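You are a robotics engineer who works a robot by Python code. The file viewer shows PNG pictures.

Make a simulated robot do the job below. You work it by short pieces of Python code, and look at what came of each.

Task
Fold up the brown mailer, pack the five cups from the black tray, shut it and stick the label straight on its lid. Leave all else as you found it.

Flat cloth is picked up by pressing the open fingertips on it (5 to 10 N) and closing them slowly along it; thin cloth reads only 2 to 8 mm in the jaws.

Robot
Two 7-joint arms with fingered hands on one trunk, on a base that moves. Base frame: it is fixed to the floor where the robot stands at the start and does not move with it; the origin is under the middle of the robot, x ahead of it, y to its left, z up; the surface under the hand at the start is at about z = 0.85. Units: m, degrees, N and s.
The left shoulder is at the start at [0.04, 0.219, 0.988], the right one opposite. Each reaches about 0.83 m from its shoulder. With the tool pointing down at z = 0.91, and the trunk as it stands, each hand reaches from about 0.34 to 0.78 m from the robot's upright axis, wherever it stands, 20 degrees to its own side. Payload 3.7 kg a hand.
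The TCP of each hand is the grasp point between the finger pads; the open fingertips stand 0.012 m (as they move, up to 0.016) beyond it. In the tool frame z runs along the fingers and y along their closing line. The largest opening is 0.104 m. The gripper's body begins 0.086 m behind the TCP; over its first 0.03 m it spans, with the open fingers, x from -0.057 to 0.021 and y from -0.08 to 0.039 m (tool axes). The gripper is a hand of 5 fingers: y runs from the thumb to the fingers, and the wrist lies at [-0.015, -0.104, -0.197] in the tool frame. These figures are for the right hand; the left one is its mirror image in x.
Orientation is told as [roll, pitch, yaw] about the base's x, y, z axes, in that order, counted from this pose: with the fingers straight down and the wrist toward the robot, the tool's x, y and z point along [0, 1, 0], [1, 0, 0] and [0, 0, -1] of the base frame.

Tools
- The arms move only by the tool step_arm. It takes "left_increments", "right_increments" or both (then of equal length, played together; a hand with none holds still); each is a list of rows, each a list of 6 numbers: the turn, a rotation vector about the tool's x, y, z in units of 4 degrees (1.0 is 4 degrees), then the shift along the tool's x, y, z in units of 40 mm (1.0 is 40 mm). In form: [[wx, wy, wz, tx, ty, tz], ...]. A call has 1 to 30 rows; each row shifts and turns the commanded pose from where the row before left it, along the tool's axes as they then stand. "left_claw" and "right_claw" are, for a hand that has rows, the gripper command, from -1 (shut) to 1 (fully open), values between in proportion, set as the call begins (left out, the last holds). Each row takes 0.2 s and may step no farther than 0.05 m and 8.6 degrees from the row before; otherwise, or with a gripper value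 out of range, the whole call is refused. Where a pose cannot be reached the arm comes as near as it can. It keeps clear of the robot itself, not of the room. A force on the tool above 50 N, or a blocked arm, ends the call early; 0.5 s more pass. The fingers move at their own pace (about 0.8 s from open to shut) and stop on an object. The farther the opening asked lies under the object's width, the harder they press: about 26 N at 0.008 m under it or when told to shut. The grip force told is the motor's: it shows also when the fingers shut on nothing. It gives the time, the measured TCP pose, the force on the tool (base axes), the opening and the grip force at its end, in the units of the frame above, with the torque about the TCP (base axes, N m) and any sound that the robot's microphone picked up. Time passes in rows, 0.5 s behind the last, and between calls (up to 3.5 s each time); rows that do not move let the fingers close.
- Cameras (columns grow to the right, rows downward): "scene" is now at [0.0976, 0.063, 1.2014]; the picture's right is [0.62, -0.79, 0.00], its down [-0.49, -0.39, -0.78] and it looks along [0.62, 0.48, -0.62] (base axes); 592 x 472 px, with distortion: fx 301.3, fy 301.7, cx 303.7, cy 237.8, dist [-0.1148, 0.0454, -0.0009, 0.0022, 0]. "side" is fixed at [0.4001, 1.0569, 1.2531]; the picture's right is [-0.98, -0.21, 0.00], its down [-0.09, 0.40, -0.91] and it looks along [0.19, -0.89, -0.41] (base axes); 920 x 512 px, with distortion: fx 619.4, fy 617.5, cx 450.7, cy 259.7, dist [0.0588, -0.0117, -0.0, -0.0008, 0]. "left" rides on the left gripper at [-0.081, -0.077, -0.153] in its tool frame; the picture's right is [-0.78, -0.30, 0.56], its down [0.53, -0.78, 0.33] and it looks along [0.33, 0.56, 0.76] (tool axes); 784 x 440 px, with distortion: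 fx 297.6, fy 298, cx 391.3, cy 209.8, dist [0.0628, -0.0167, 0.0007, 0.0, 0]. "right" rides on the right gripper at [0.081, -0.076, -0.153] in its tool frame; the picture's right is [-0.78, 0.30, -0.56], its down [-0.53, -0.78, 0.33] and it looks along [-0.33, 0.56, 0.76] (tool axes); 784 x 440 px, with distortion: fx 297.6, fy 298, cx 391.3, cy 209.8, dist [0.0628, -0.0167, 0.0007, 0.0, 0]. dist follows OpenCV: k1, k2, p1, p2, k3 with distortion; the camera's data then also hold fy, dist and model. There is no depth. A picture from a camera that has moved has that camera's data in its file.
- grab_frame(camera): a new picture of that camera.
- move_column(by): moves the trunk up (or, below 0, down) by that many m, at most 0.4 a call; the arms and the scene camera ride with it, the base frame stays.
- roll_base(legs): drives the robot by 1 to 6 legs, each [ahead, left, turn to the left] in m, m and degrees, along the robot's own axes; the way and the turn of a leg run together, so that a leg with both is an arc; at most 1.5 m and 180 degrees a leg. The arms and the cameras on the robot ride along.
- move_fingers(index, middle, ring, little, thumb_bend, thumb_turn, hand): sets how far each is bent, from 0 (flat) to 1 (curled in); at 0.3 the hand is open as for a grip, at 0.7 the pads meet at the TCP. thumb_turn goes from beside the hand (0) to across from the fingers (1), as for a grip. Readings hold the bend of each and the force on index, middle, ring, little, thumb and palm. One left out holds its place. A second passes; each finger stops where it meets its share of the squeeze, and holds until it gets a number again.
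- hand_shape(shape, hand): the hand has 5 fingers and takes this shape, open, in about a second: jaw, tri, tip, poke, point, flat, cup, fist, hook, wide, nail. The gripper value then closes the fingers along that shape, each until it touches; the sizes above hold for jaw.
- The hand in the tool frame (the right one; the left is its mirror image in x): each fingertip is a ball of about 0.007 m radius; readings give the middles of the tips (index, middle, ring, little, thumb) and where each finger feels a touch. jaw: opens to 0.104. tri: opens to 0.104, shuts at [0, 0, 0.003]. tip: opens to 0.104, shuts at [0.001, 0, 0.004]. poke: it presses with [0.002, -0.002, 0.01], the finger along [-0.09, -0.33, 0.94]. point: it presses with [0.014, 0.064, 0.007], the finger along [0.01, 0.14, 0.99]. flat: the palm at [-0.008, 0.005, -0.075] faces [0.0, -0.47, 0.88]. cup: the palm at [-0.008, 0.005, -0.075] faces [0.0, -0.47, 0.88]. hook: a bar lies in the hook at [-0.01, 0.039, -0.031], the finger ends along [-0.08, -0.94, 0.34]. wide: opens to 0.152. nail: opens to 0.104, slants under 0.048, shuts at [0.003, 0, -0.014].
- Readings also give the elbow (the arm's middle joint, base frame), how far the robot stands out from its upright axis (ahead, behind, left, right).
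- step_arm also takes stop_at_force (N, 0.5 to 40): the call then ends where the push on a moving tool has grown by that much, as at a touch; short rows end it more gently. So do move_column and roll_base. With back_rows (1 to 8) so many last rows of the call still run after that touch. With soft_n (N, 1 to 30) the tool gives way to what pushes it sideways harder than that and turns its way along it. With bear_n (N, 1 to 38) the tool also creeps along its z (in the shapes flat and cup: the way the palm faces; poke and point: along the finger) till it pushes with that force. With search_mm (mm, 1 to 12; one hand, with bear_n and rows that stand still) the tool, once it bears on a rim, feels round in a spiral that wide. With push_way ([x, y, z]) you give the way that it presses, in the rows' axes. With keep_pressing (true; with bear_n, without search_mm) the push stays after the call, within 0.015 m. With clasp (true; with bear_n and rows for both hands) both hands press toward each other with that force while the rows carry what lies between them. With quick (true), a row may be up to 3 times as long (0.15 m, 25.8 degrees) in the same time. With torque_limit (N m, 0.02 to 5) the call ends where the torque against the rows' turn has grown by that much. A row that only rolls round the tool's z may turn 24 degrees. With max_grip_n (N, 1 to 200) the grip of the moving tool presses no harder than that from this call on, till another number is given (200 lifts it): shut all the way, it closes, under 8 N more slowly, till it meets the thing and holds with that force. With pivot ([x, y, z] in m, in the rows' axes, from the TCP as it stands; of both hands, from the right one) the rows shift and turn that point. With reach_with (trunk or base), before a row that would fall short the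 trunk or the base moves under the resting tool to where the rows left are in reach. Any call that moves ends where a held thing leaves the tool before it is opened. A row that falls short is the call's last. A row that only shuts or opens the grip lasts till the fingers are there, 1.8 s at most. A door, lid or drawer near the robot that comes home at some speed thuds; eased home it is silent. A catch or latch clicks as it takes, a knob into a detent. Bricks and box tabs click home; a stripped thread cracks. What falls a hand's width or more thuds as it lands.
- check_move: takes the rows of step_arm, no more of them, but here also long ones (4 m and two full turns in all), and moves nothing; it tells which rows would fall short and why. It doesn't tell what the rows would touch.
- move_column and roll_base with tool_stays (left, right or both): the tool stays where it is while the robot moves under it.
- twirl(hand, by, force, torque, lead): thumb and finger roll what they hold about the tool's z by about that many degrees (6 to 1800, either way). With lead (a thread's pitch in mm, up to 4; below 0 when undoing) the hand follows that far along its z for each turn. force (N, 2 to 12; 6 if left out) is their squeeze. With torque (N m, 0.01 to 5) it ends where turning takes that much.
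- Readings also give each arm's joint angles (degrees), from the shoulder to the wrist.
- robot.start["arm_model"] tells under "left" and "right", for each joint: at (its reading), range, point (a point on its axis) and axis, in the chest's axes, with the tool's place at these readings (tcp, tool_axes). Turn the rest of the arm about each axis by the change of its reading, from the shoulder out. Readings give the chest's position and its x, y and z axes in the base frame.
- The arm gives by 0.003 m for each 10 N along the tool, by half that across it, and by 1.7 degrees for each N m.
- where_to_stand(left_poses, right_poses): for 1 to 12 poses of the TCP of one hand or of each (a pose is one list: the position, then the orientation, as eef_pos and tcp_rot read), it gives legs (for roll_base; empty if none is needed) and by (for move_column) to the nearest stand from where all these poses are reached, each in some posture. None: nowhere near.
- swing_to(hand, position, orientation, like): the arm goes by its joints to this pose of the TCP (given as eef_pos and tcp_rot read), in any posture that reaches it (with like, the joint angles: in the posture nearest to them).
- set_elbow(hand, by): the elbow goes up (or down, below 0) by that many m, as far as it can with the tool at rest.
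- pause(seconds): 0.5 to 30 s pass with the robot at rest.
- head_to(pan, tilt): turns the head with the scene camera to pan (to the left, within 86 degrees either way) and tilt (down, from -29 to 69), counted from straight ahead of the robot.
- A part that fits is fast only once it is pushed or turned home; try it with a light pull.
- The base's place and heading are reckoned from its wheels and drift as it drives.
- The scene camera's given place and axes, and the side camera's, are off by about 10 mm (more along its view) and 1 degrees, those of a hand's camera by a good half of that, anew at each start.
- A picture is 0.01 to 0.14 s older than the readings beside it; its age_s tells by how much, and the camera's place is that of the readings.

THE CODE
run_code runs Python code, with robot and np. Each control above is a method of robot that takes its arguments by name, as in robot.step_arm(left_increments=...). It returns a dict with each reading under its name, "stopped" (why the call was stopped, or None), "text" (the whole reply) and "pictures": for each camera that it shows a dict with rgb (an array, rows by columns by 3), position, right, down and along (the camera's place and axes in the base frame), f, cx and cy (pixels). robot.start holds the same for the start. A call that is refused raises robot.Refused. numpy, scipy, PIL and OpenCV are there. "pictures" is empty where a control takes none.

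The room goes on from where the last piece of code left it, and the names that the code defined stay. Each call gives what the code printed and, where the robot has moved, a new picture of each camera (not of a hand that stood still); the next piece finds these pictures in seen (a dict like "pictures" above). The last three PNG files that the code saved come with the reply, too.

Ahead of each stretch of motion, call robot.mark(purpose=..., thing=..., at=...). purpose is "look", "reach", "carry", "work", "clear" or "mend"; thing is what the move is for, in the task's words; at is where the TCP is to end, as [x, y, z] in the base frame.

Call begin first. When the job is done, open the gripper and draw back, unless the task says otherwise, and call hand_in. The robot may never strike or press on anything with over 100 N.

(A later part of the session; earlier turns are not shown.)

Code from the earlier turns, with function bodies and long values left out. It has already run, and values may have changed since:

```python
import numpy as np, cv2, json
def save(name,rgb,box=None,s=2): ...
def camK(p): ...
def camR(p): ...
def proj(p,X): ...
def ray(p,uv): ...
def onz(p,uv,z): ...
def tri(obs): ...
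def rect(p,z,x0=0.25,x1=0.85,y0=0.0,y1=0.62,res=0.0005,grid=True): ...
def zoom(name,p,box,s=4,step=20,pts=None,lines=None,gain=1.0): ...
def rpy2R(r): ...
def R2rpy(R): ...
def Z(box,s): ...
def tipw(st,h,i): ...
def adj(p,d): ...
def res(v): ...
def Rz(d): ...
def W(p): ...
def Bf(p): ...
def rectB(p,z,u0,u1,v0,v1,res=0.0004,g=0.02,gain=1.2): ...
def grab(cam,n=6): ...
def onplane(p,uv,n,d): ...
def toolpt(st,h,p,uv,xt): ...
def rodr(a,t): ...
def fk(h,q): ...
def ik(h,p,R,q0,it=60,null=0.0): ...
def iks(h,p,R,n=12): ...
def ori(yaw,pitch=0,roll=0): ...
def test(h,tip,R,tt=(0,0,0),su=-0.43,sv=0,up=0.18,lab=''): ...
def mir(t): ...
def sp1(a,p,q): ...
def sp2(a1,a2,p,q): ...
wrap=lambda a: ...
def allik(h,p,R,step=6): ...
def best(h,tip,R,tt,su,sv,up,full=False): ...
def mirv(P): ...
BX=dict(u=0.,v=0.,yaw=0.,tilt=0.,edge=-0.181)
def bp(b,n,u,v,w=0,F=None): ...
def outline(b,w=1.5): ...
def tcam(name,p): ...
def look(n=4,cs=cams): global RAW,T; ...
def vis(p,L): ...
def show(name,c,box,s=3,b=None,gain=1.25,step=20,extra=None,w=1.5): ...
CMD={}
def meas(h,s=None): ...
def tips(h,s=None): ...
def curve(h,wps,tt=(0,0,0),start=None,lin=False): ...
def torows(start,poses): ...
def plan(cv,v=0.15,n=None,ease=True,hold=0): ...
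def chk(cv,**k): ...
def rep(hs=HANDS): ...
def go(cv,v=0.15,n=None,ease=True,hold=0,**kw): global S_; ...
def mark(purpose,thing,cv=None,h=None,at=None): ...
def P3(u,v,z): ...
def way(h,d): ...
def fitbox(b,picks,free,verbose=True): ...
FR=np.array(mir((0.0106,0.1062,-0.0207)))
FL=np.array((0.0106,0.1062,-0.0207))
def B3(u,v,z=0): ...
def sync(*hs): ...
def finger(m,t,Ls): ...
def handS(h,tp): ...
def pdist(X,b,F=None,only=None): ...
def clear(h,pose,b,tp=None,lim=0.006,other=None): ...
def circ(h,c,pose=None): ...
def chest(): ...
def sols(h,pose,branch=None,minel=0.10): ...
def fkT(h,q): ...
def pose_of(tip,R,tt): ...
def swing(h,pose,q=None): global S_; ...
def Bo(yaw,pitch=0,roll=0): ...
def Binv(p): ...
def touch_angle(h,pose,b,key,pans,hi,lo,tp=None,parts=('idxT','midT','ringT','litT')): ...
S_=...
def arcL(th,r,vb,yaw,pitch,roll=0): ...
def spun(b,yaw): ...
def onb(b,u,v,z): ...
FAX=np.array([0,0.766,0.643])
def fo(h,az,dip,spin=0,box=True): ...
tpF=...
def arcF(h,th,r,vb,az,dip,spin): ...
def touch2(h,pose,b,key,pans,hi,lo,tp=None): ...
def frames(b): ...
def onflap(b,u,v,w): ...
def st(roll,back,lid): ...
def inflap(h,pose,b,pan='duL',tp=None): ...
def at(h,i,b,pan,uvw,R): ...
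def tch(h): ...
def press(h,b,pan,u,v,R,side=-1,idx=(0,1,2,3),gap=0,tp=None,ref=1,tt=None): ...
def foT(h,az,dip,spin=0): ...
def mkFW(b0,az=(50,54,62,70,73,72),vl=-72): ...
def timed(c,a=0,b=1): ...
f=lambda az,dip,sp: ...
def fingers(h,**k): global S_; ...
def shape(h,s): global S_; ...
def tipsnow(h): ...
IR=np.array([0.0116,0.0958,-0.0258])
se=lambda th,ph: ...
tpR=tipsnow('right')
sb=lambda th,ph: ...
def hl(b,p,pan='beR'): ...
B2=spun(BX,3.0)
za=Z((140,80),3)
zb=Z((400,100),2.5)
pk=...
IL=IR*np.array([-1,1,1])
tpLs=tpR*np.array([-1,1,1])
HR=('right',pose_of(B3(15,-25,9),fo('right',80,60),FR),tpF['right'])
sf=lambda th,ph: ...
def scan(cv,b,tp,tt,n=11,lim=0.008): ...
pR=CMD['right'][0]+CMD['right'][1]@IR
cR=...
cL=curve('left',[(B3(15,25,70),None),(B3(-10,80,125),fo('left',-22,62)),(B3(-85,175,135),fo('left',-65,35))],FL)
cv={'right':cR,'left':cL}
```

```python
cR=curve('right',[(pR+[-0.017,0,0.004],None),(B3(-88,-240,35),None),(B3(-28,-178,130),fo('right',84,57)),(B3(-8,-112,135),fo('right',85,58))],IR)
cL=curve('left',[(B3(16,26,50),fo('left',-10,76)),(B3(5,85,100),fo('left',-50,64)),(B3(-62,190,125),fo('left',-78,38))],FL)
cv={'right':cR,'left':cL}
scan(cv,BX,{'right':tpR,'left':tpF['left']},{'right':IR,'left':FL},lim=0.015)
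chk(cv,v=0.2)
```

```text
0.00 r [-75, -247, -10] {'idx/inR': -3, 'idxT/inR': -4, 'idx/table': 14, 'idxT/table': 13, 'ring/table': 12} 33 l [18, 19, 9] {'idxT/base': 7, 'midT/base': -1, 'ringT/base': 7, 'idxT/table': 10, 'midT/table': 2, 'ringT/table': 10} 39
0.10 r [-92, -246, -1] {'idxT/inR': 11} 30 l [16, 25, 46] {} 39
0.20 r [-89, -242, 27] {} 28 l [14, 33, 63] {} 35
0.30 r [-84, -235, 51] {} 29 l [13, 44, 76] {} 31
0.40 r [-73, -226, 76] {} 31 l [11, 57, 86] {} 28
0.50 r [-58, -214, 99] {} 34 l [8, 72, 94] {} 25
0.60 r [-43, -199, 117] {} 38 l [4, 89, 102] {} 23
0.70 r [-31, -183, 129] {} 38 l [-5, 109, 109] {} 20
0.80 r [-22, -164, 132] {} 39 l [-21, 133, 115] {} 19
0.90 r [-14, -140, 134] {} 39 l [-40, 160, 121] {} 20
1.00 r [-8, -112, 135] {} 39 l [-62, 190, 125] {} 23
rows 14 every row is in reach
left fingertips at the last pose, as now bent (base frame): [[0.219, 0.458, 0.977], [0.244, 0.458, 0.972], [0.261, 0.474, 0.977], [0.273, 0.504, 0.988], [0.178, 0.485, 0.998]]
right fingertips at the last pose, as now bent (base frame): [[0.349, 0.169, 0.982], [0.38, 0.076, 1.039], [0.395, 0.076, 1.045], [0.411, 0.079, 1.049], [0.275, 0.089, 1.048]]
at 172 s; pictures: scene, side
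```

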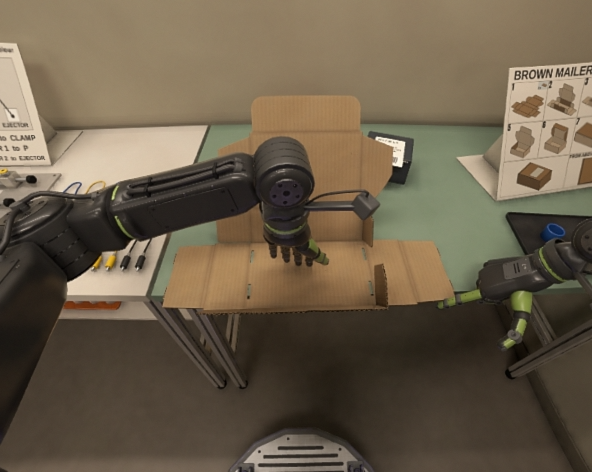

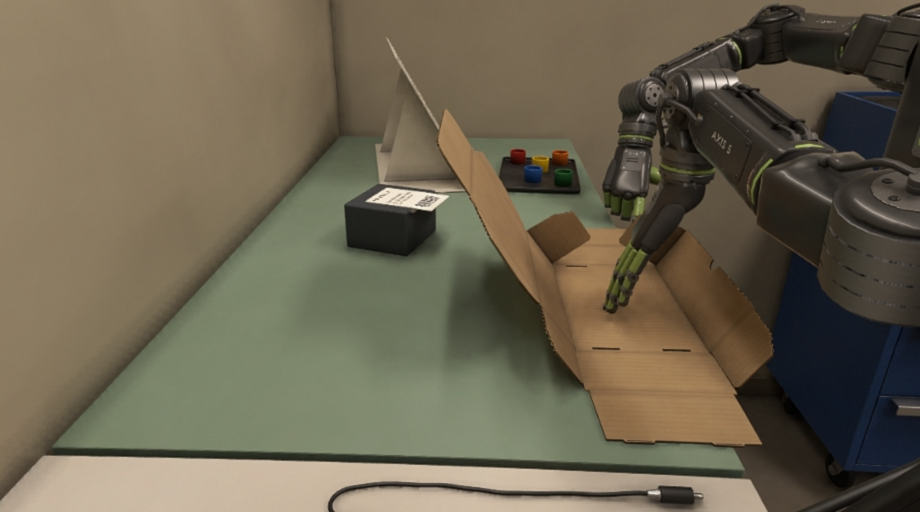

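```python
mark('reach','floor of the brown mailer',cv,'right'); go(cv,v=0.2)
shape('right','flat')
fingers('left',middle=0.95,ring=0.95,little=0.95,thumb_bend=0.6)
look(3)
show('a.png','scene',(140,80,500,350),3,BX,step=50)
```

```text
t 176.1 stopped: None {}
  left tcp [-234.5  247.4   96.1] err [-0.7  1.  -4.5] 0.4deg F [-0.1  0.   0.1] ff [0.0, 0.0, 0.0, 0.1, 0.0, 0.0] open 0.0963 q [58, 86, -58, 121, 116, -63, -49] elb z 0.28
  right tcp [-129.9 -252.   140.4] err [0.9 1.6 0.3] 0.2deg F [-0.4 -0.5 -0.5] ff [0.0, 0.0, 0.1, 0.1, 0.0, 0.0] open 0.1141 q [113, 53, -110, 100, 117, -73, -44] elb z 0.37
t 177.0 stopped: None {}
  right tcp [-129.9 -252.   140.4] err [0.9 1.6 0.3] 0.2deg F [-0.1  0.1  0.3] ff [0.0, 0.0, 0.0, 0.0, 0.0, 0.0] open 0.0 q [113, 53, -110, 100, 117, -73, -44] elb z 0.37
[[0.0128, 0.0959, -0.0239], [-0.0105, 0.1055, -0.0185], [-0.0326, 0.097, -0.0233], [-0.055, 0.0736, -0.0347], [0.0408, 0.0555, -0.0467]] [0.0, 0.0, 0.0, 0.02, 0.32, 0.02]
t 179.0 stopped: None {}
  left tcp [-235.8  247.7   97.2] err [-2.   1.3 -3.4] 0.4deg F [0.7 0.3 0.6] ff [0.0, 0.1, 0.1, 0.1, 0.0, 0.0] open 0.1134 q [58, 86, -58, 122, 116, -63, -48] elb z 0.28
[[-0.0119, 0.0959, -0.0248], [0.0099, 0.0149, 0.0051], [0.0278, 0.0105, 0.0006], [0.0502, 0.0113, -0.0148], [-0.0951, 0.0095, -0.0685]] [0.01, 0.63, 0.68, 0.69, 0.38, 0.09]
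at 179 s; pictures: scene, right, left, side, a.png
```

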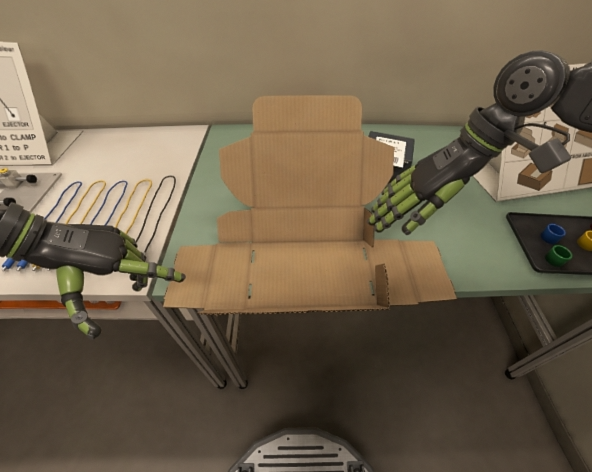

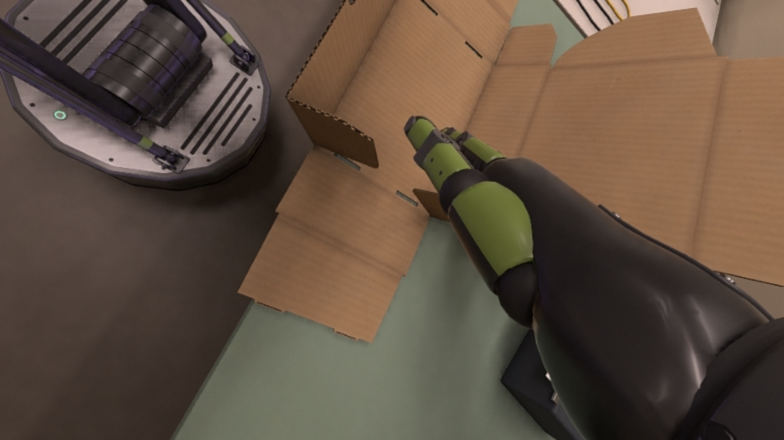

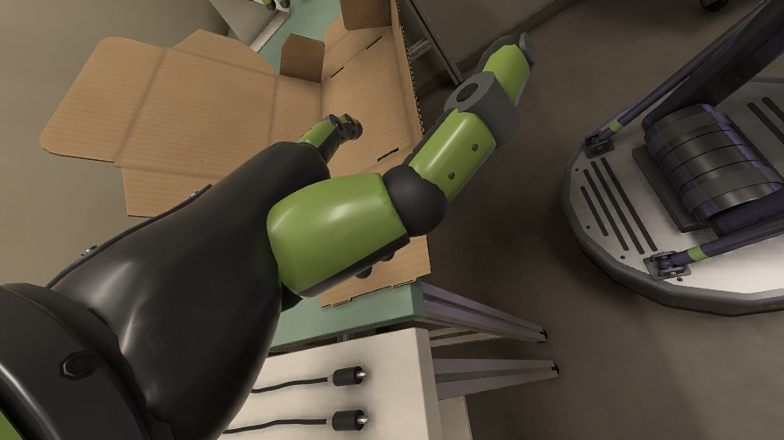

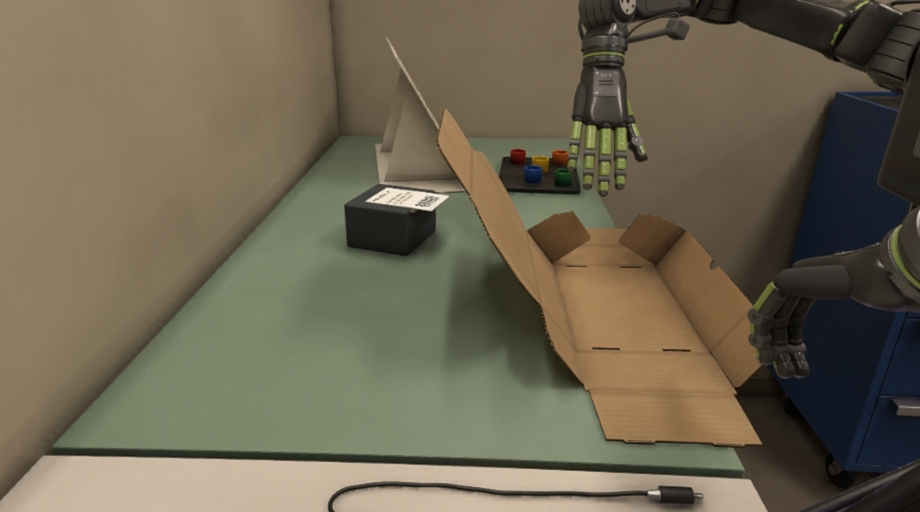

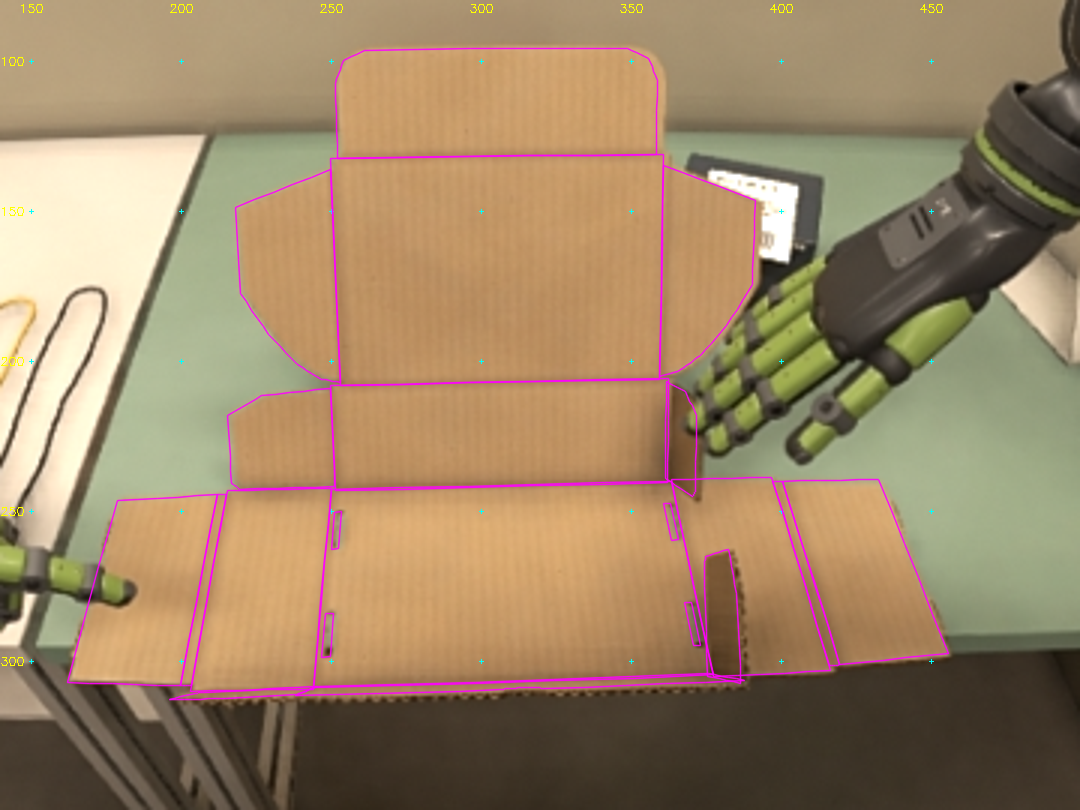

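```python
tpL=tipsnow('left'); print(np.round(tpL*1e3)); tpL=tpLs if abs(tpL[1,1]-tpLs[1,1])>0.004 else tpL
RH=fo('right',85,66)
cR=curve('right',[(B3(12,-50,70),fo('right',85,63)),(B3(15,-25,22),RH),(B3(15,-25,-2),RH)],FR)
cL=curve('left',[(B3(-128,195,85),fo('left',-76,33)),(B3(-140,182,45),fo('left',-72,29)),(B3(-128,170,29),fo('left',-70,27))],IL)
cv={'right':cR,'left':cL}
TP={'right':tpF['right'],'left':tpL}; TT={'right':FR,'left':IL}
scan(cv,BX,TP,TT,lim=0.012)
arcF=[(B3(-98,167,32),fo('left',-71,29)),(B3(-71,165,39),fo('left',-75,33)),(B3(-50,151,43),fo('left',-82,38)),(B3(-40,127,47),fo('left',-90,43)),(B3(-46,102,49),fo('left',-98,48)),(B3(-65,81,46),fo('left',-104,52)),(B3(-86,70,37),fo('left',-108,54))]
c2=curve('left',arcF,IL,start=cL[0](1)); HR=('right',cR[0](1),tpF['right'])
for t in np.linspace(0,1,11):
    ps=c2[0](t); p=ps[0]+ps[1]@IL; o=[]
    for th in (55,65,78):
        r=touch2('left',ps,dict(BX,front=th),'feL',['feL'],181,-20,tpL)
        if r: o.append((th,r[0],r[1],abs(r[3][0])-77,abs(r[3][1])-118,{k:v for k,v in clear('left',ps,dict(BX,front=th,feL=min(r[0]+3,180)),tpL,other=HR).items() if 'feL' not in k}))
    print(round(t,2),np.round(Binv(p)),o)
chk(cv,v=0.12)
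```

```text
[[-11.  98. -27.]
 [ 13.  16.   2.]
 [ 29.  13.  -3.]
 [ 51.  13. -18.]
 [-94.  10. -72.]]
0.00 r [15, -106, 127] {} 39 l [-86, 196, 130] {} 23
0.10 r [14, -93, 117] {} 40 l [-97, 196, 121] {} 21
0.20 r [13, -81, 106] {} 41 l [-108, 196, 113] {} 19
0.30 r [12, -70, 95] {} 42 l [-116, 196, 103] {} 18
0.40 r [12, -60, 83] {} 41 l [-124, 195, 93] {} 17
0.50 r [12, -50, 71] {} 42 l [-129, 195, 83] {} 16
0.60 r [13, -41, 58] {} 42 l [-134, 192, 71] {} 15
0.70 r [14, -32, 44] {} 43 l [-138, 188, 58] {} 15
0.80 r [15, -26, 29] {} 43 l [-140, 183, 47] {} 14
0.90 r [15, -25, 14] {'idxT/base': 10, 'midT/base': 4, 'ringT/base': 11, 'midT/table': 7} 44 l [-137, 177, 37] {} 15
1.00 r [15, -25, -2] {'idx/base': 12, 'idxT/base': -6, 'mid/base': 6, 'midT/base': -6, 'ringT/base': -5, 'idxT/table': -3, 'mid/table': 9, 'midT/table': -8, 'ringT/table': -2} 44 l [-128, 170, 29] {} 16
0.0 [-128.  170.   29.] [(55, -13.0, 'idx', 66, 65, {})]
0.1 [-106.  168.   31.] [(55, 7.0, 'idx', 55, 58, {}), (65, -2.0, 'idx', 54, 59, {}), (78, -13.0, 'idx', 59, 73, {})]
0.2 [-85. 166.  35.] [(55, 27.0, 'idx', 46, 59, {}), (65, 20.0, 'idx', 49, 57, {}), (78, 9.0, 'idxT', 35, 47, {})]
0.3 [-66. 164.  40.] [(55, 43.0, 'idx', 40, 66, {}), (65, 39.0, 'idxT', 30, 52, {}), (78, 32.0, 'idxT', 36, 48, {})]
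0.4 [-52. 153.  43.] [(55, 60.0, 'idxT', 20, 55, {}), (65, 58.0, 'idxT', 27, 52, {}), (78, 53.0, 'idxT', 35, 47, {})]
0.5 [-43. 140.  45.] [(55, 76.0, 'idxT', 17, 56, {}), (65, 75.0, 'idxT', 26, 53, {}), (78, 72.0, 'idxT', 36, 46, {})]
0.6 [-40. 125.  47.] [(55, 92.0, 'idxT', 17, 56, {}), (65, 92.0, 'idxT', 26, 52, {}), (78, 92.0, 'idxT', 37, 45, {})]
0.7 [-43. 110.  49.] [(55, 107.0, 'idxT', 20, 54, {}), (65, 109.0, 'idxT', 29, 50, {}), (78, 112.0, 'idxT', 39, 42, {})]
0.8 [-51.  94.  48.] [(55, 126.0, 'idxT', 24, 53, {}), (65, 129.0, 'idxT', 32, 48, {}), (78, 136.0, 'idxT', 41, 41, {})]
0.9 [-68.  79.  45.] [(55, 150.0, 'idxT', 31, 50, {}), (65, 156.0, 'idxT', 36, 46, {}), (78, 167.0, 'idxT', 41, 42, {})]
1.0 [-86.  70.  37.] [(55, 175.0, 'idxT', 35, 49, {'idxT/front': 4}), (65, 181.0, 'idxT', 36, 48, {'idx/front': 5, 'idxT/front': -3}), (78, 181.0, 'idxT', 45, 47, {'idx/front': -7, 'idxT/front': -9})]
rows 7 every row is in reach
left fingertips at the last pose, as now bent (base frame): [[0.183, 0.426, 0.877], [0.166, 0.5, 0.829], [0.178, 0.512, 0.833], [0.196, 0.526, 0.848], [0.063, 0.466, 0.899]]
right fingertips at the last pose, as now bent (base frame): [[0.336, 0.249, 0.854], [0.358, 0.259, 0.844], [0.38, 0.254, 0.853], [0.404, 0.242, 0.874], [0.308, 0.221, 0.892]]
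at 179 s; pictures: scene, side
```

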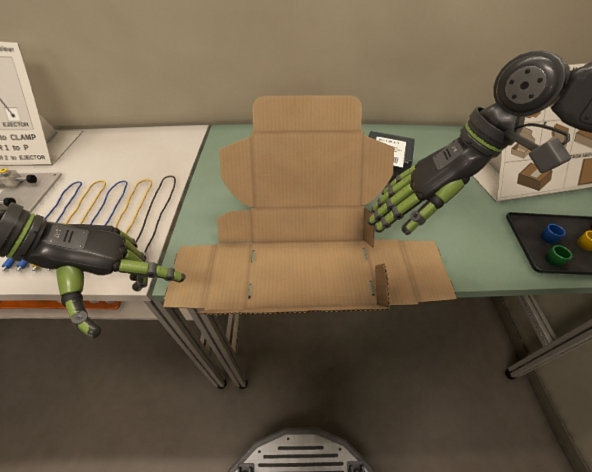

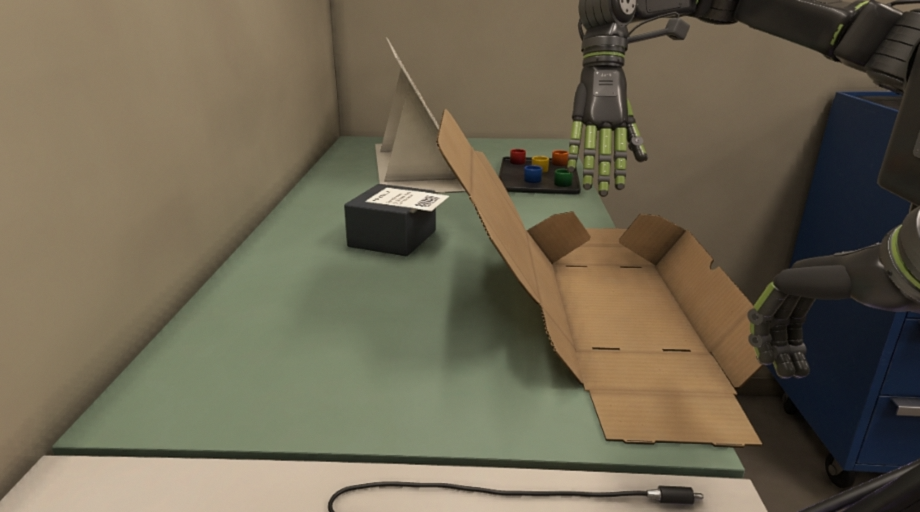

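```python
mark('reach','front-left ear of the brown mailer',cv,'left'); go(cv,v=0.09)
print(np.round(np.array(S_['left_fingertips'])*1e3),np.round(Binv(tips('left')[0])),np.round(Binv(tips('right')[1])))
look(2)
show('a.png','scene',(140,180,500,350),3,BX,step=50)
```

```text
t 181.5 stopped: None {}
  left tcp [-285.9  210.7  -18.3] err [-0.3  0.4 -0.6] 0.4deg F [-0.3 -0.1  0.2] ff [0.0, 0.0, 0.0, 0.0, 0.0, 0.0] open 0.1139 q [41, 91, -76, 129, 120, -25, -67] elb z 0.29
  right tcp [-132.2 -168.5   31.5] err [0.5 1.5 5.6] 2.5deg F [-0.9 -3.3 13.2] ff [0.0, 13.8, 0.0, 0.0, 0.0, 0.0] open 0.0 q [104, 37, -116, 101, 104, -58, -28] elb z 0.35
[[-12.  96. -25.]
 [ 10. -14. -45.]
 [ 24. -18. -48.]
 [ 41. -17. -56.]
 [-96.   6. -66.]] [-129.  170.   28.] [ 15. -20.   8.]
at 182 s; pictures: scene, right, left, side, a.png
```

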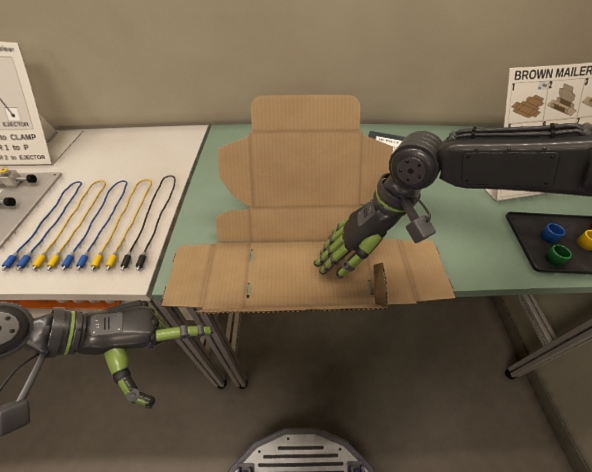

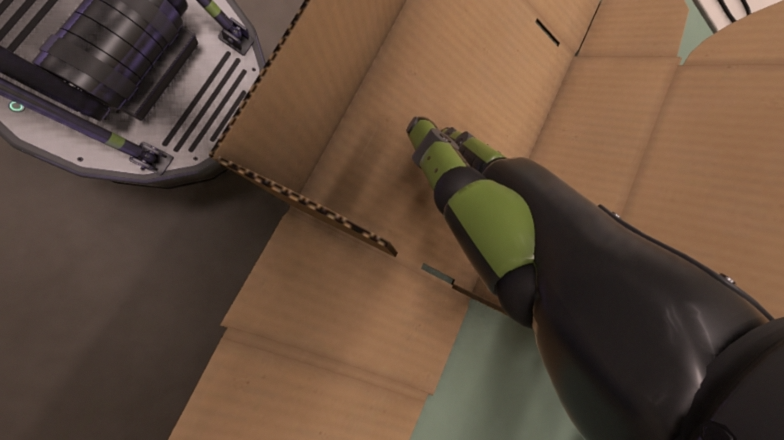

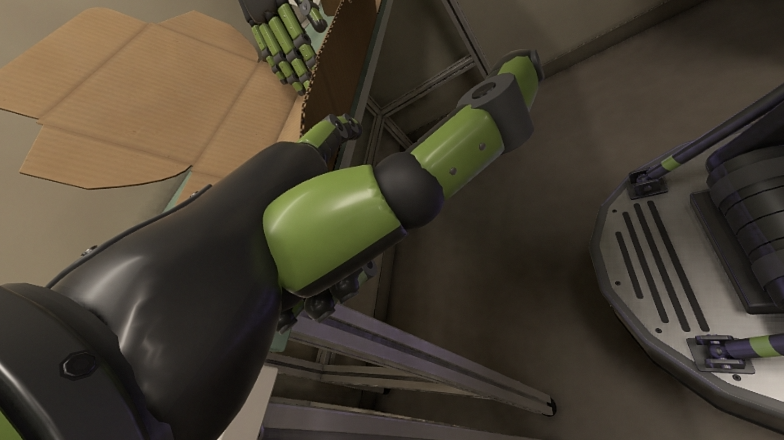

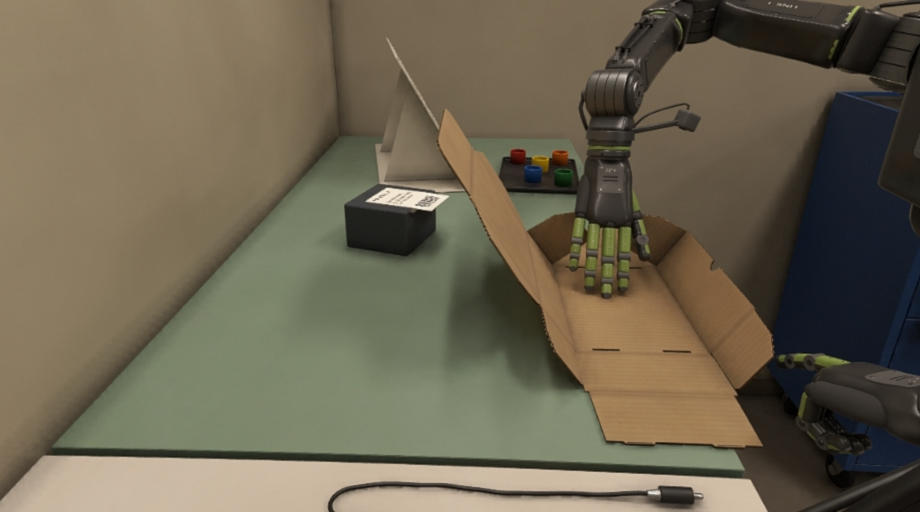

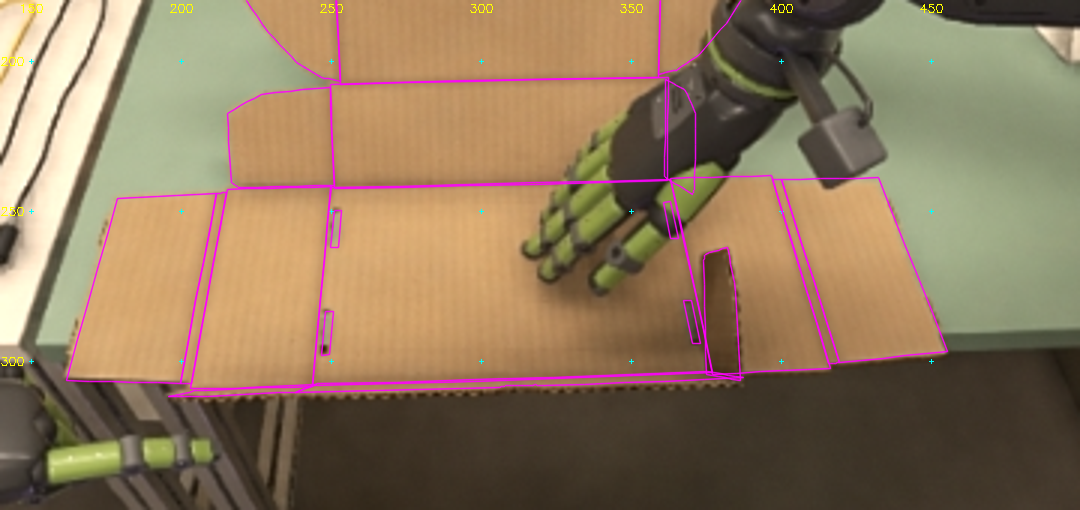

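```python
BX['v']+=0.0015; tpL=np.array(S_['left_fingertips'])
arcF=[(B3(-98,167,32),fo('left',-71,30)),(B3(-71,165,39),fo('left',-75,34)),(B3(-50,151,43),fo('left',-82,38)),(B3(-40,127,47),fo('left',-90,43)),(B3(-46,102,49),fo('left',-98,48)),(B3(-65,81,46),fo('left',-104,52)),(B3(-87,70,37),fo('left',-108,54))]
cv={'left':curve('left',arcF,IL)}
print([{k:v for k,v in clear('left',cv['left'][0](t),BX,tpL,lim=0.012).items() if 'feL' not in k} for t in np.linspace(0,1,9)])
mark('work','front-left ear of the brown mailer',cv); go(cv,v=0.08)
print(tch('left'))
look(2)
show('a.png','left',(200,0,600,300),2.5,dict(BX,front=55,feL=175),step=50)
```

```text
[{}, {}, {}, {}, {}, {}, {}, {}, {'idx/front': 10, 'idxT/front': 0}]
t 184.8 stopped: None {}
  left tcp [-181.4  119.4   34.7] err [-0.1  0.3 -0.4] 0.5deg F [1.  0.5 0.7] ff [2.0, 0.0, 0.0, 0.0, 0.0, 0.0] open 0.1144 q [71, 46, -74, 108, 95, -80, -47] elb z 0.23
  right tcp [-132.6 -164.7   32.1] err [0.1 5.3 6.2] 3.0deg F [-2.1  0.9 13. ] ff [0.0, 13.1, 0.1, 0.1, 0.0, 0.0] open 0.0 q [103, 36, -116, 101, 104, -58, -28] elb z 0.35
[[-0.0149, 0.1023, -0.0219], None, None, None, None]
at 185 s; pictures: scene, left, side, a.png
```

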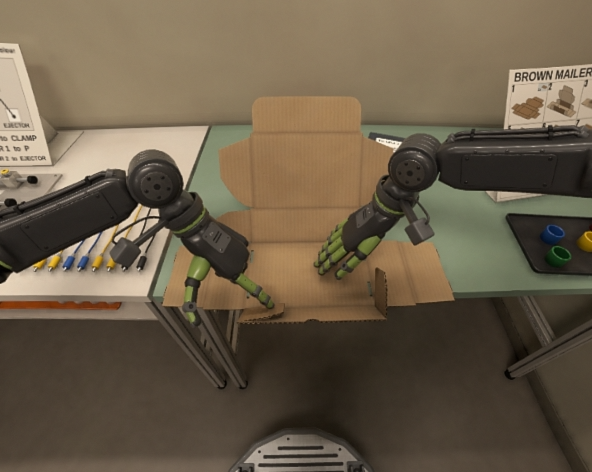

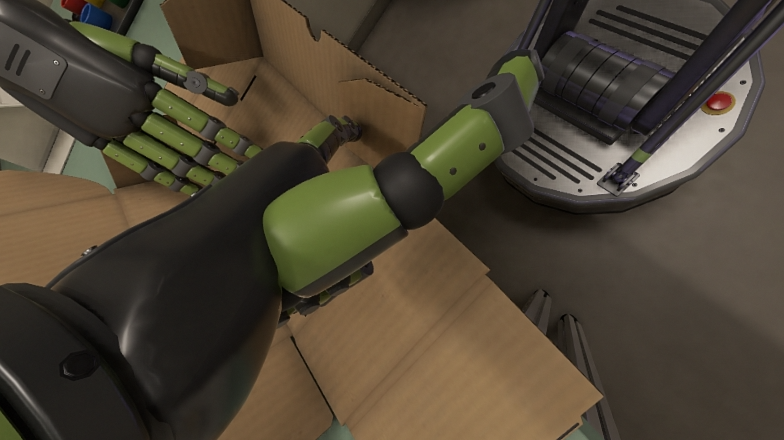

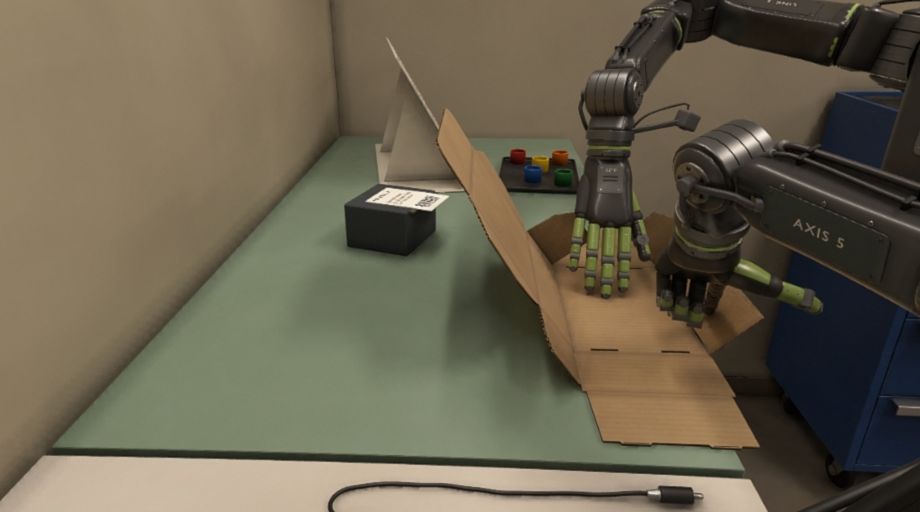

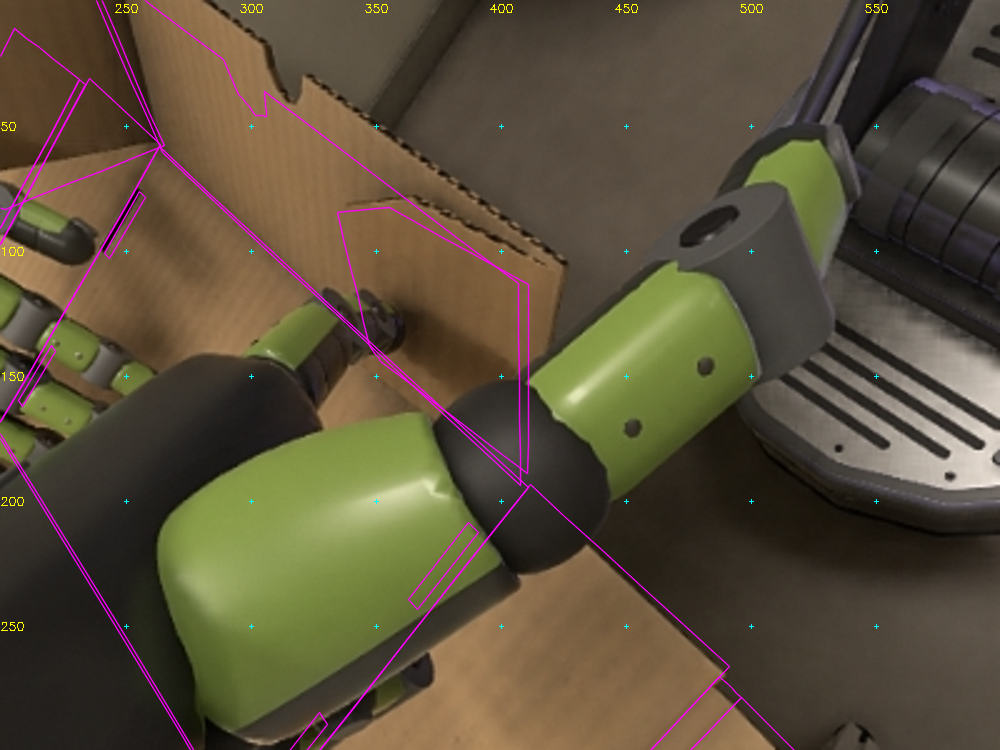

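```python
BX['v']+=0.002; BX.update(front=52,feL=85)
tpL=np.array(S_['left_fingertips']); TP['left']=tpL
La=fo('left',-93,36)
ret=[(B3(-66,83,48),fo('left',-104,52)),(B3(-45,108,52),fo('left',-98,48)),(B3(-33,138,52),fo('left',-95,44)),(B3(20,190,46),fo('left',-93,39)),(B3(108,213,33),La),(B3(128,199,30),La),(B3(128,174,27),La)]
c1=curve('left',ret,IL); scan({'left':c1},BX,TP,TT,n=15)
arcB=[(B3(95,169,32),fo('left',-93,37)),(B3(71,164,39),fo('left',-92,40)),(B3(53,150,45),fo('left',-89,44)),(B3(46,127,50),fo('left',-83,48)),(B3(52,103,50),fo('left',-72,51)),(B3(73,81,46),fo('left',-63,54)),(B3(94,71,35),fo('left',-62,56))]
c2=curve('left',arcB,IL,start=c1[0](1)); HR=('right',meas('right'),tpF['right'])
for t in np.linspace(0,1,11):
    ps=c2[0](t); p=ps[0]+ps[1]@IL; o=[]; s=sols('left',ps,False)
    for th in (46,62,78):
        r=touch2('left',ps,dict(BX,back=th),'beL',['beL'],181,-20,tpL)
        if r: o.append((th,r[0],r[1],abs(r[3][0])-77,abs(r[3][1])-118,{k:v for k,v in clear('left',ps,dict(BX,back=th,beL=min(r[0]+3,180)),tpL,other=HR).items() if 'beL' not in k}))
    print(round(t,2),np.round(Binv(p)),round(s[0][0]) if s else None,o)
print('lid vs right hand',[clear('right',meas('right'),dict(BX,back=th),tpF['right'],lim=0.01) for th in(70,80,88)])
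chk({'left':c1},v=0.15)
```

```text
0.00 l [-87, 68, 37] {'idxT/front': 6, 'idx/feL': 5, 'mid/feL': -9, 'ring/feL': -5} 36
0.07 l [-70, 79, 47] {'idx/feL': 3, 'mid/feL': 3} 38
0.14 l [-55, 94, 51] {'idx/feL': -1} 40
0.21 l [-43, 113, 52] {'idx/feL': -5, 'idxT/feL': -3} 41
0.29 l [-35, 134, 52] {'idx/feL': 6, 'idxT/feL': 3} 43
0.36 l [-24, 152, 51] {} 47
0.43 l [-8, 170, 50] {} 46
0.50 l [9, 184, 47] {} 45
0.57 l [28, 193, 45] {} 43
0.64 l [48, 202, 42] {} 41
0.71 l [71, 208, 39] {} 38
0.79 l [93, 212, 35] {} 35
0.86 l [113, 212, 32] {} 33
0.93 l [128, 197, 30] {} 27
1.00 l [128, 174, 27] {'idx/beL': 5, 'idxT/beL': 5} 32
0.0 [128. 174.  27.] 32 [(46, -2.0, 'idx', 66, 65, {}), (62, -16.0, 'idx', 61, 69, {})]
0.1 [107. 171.  30.] 37 [(46, 19.0, 'idx', 60, 71, {}), (62, 5.0, 'idx', 62, 70, {}), (78, -8.0, 'idx', 59, 72, {})]
0.2 [ 86. 167.  34.] 41 [(46, 34.0, 'idx', 49, 73, {}), (62, 24.0, 'idx', 56, 68, {}), (78, 10.0, 'idx', 59, 66, {})]
0.3 [ 66. 162.  41.] 44 [(46, 49.0, 'idx', 33, 68, {}), (62, 43.0, 'idx', 44, 61, {}), (78, 32.0, 'idx', 52, 55, {})]
0.4 [ 52. 147.  46.] 49 [(46, 67.0, 'idx', 27, 69, {}), (62, 63.0, 'idx', 42, 61, {}), (78, 58.0, 'idxT', 38, 44, {})]
0.5 [ 46. 129.  50.] 51 [(46, 86.0, 'idxT', 14, 56, {}), (62, 85.0, 'idxT', 28, 50, {}), (78, 84.0, 'idxT', 41, 41, {})]
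0.6 [ 47. 116.  50.] 50 [(46, 99.0, 'idxT', 14, 54, {}), (62, 101.0, 'idxT', 29, 47, {}), (78, 103.0, 'idxT', 41, 38, {})]
0.7 [ 51. 105.  50.] 46 [(46, 112.0, 'idxT', 17, 52, {}), (62, 115.0, 'idxT', 31, 45, {}), (78, 122.0, 'idxT', 42, 35, {'palm/duL': 6})]
0.8 [61. 91. 49.] 45 [(46, 129.0, 'idxT', 23, 50, {}), (62, 136.0, 'idxT', 34, 43, {}), (78, 148.0, 'idxT', 42, 34, {'ring/duL': 4, 'palm/duL': -5, 'lit/duL': -5})]
0.9 [76. 79. 45.] 47 [(46, 150.0, 'idxT', 30, 47, {}), (62, 162.0, 'idxT', 38, 41, {}), (78, 178.0, 'idxT', 42, 37, {'idx/back': 5, 'idxT/back': 1, 'ring/duL': -6, 'palm/duL': -11, 'lit/duL': -5})]
1.0 [94. 71. 35.] 51 [(46, 177.0, 'idxT', 36, 45, {'idxT/back': 2}), (62, 181.0, 'idxT', 37, 45, {'idx/back': 0, 'idxT/back': -8, 'ring/duL': 4, 'lit/duL': -6, 'palm/duL': -3}), (78, 181.0, 'idx', 64, 39, {'idx/back': -10, 'idxT/back': -4, 'mid/back': 5, 'idx/lid': -6, 'mid/lid': -1, 'palm/lid': 2, 'mid/duL': -6, 'palm/duL': -14, 'ring/duL': -1, 'flange/duL': -2})]
lid vs right hand [{'idxT/base': 5, 'midT/base': -1, 'ringT/base': 6, 'idxT/table': 8, 'midT/table': 2, 'ringT/table': 9}, {'idxT/base': 5, 'midT/base': -1, 'ringT/base': 6, 'idxT/table': 8, 'midT/table': 2, 'ringT/table': 9}, {'idxT/base': 5, 'midT/base': -1, 'ringT/base': 6, 'idxT/table': 8, 'midT/table': 2, 'ringT/table': 9}]
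rows 11 every row is in reach
left fingertips at the last pose, as now bent (base frame): [[0.434, 0.48, 0.874], [0.441, 0.59, 0.892], [0.456, 0.595, 0.897], [0.472, 0.598, 0.902], [0.339, 0.56, 0.909]]
at 185 s; pictures: scene, side
```

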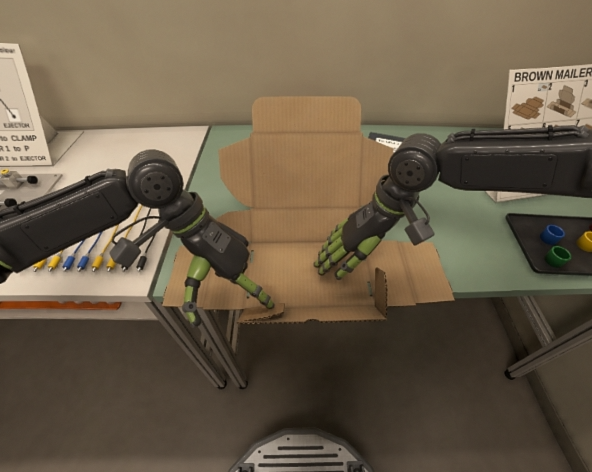

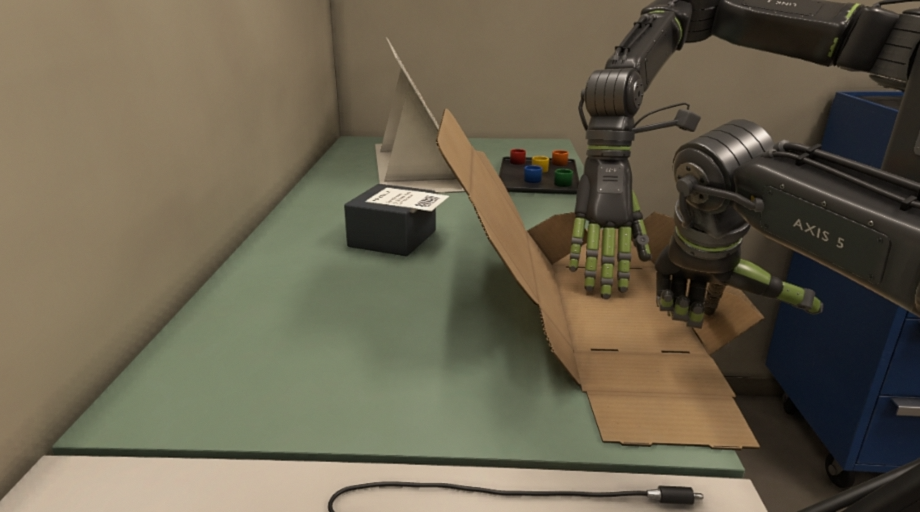

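```python
cv={'left':c1}; mark('reach','back-left ear of the brown mailer',cv); go(cv,v=0.14)
if not S_['stopped'] and np.linalg.norm(S_['left_ft_force'])<3:
    cv={'left':curve('left',arcB,IL)}; mark('work','back-left ear of the brown mailer',cv); go(cv,v=0.08)
print(tch('left'))
look(2)
show('a.png','left',(150,0,550,300),2.5,dict(BX,back=45,beL=175),step=50)
```

```text
t 187.7 stopped: None {}
  left tcp [  5.8 233.9  -4.3] err [0.3 1.3 1.1] 0.2deg F [-0.1 -0.3 -0.3] ff [0.1, 0.1, 0.0, 0.0, 0.1, 0.0] open 0.1141 q [72, 31, -65, 36, 110, -86, -92] elb z 0.22
  right tcp [-132.4 -164.7   32.1] err [0.3 5.4 6.2] 3.0deg F [-0.1  3.8 13.2] ff [0.0, 13.3, 0.0, 0.0, 0.0, 0.0] open 0.0 q [104, 37, -116, 101, 104, -58, -28] elb z 0.35
t 191.0 stopped: None {}
  left tcp [-77.3 126.6  35.2] err [ 1.1 -0.6 -1.4] 0.4deg F [-1.5  0.8  1.2] ff [1.2, 0.0, 0.0, 0.1, 0.0, 0.0] open 0.1134 q [76, 40, -78, 92, 83, -73, -11] elb z 0.24
  right tcp [-132.2 -164.6   32. ] err [0.5 5.5 6.1] 3.0deg F [ 0.5  2.8 12.7] ff [0.0, 13.4, 0.0, 0.1, 0.0, 0.1] open 0.0 q [104, 36, -116, 101, 104, -57, -28] elb z 0.35
[[-0.0092, 0.1041, -0.0228], None, None, None, None]
at 191 s; pictures: scene, left, side, a.png
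```

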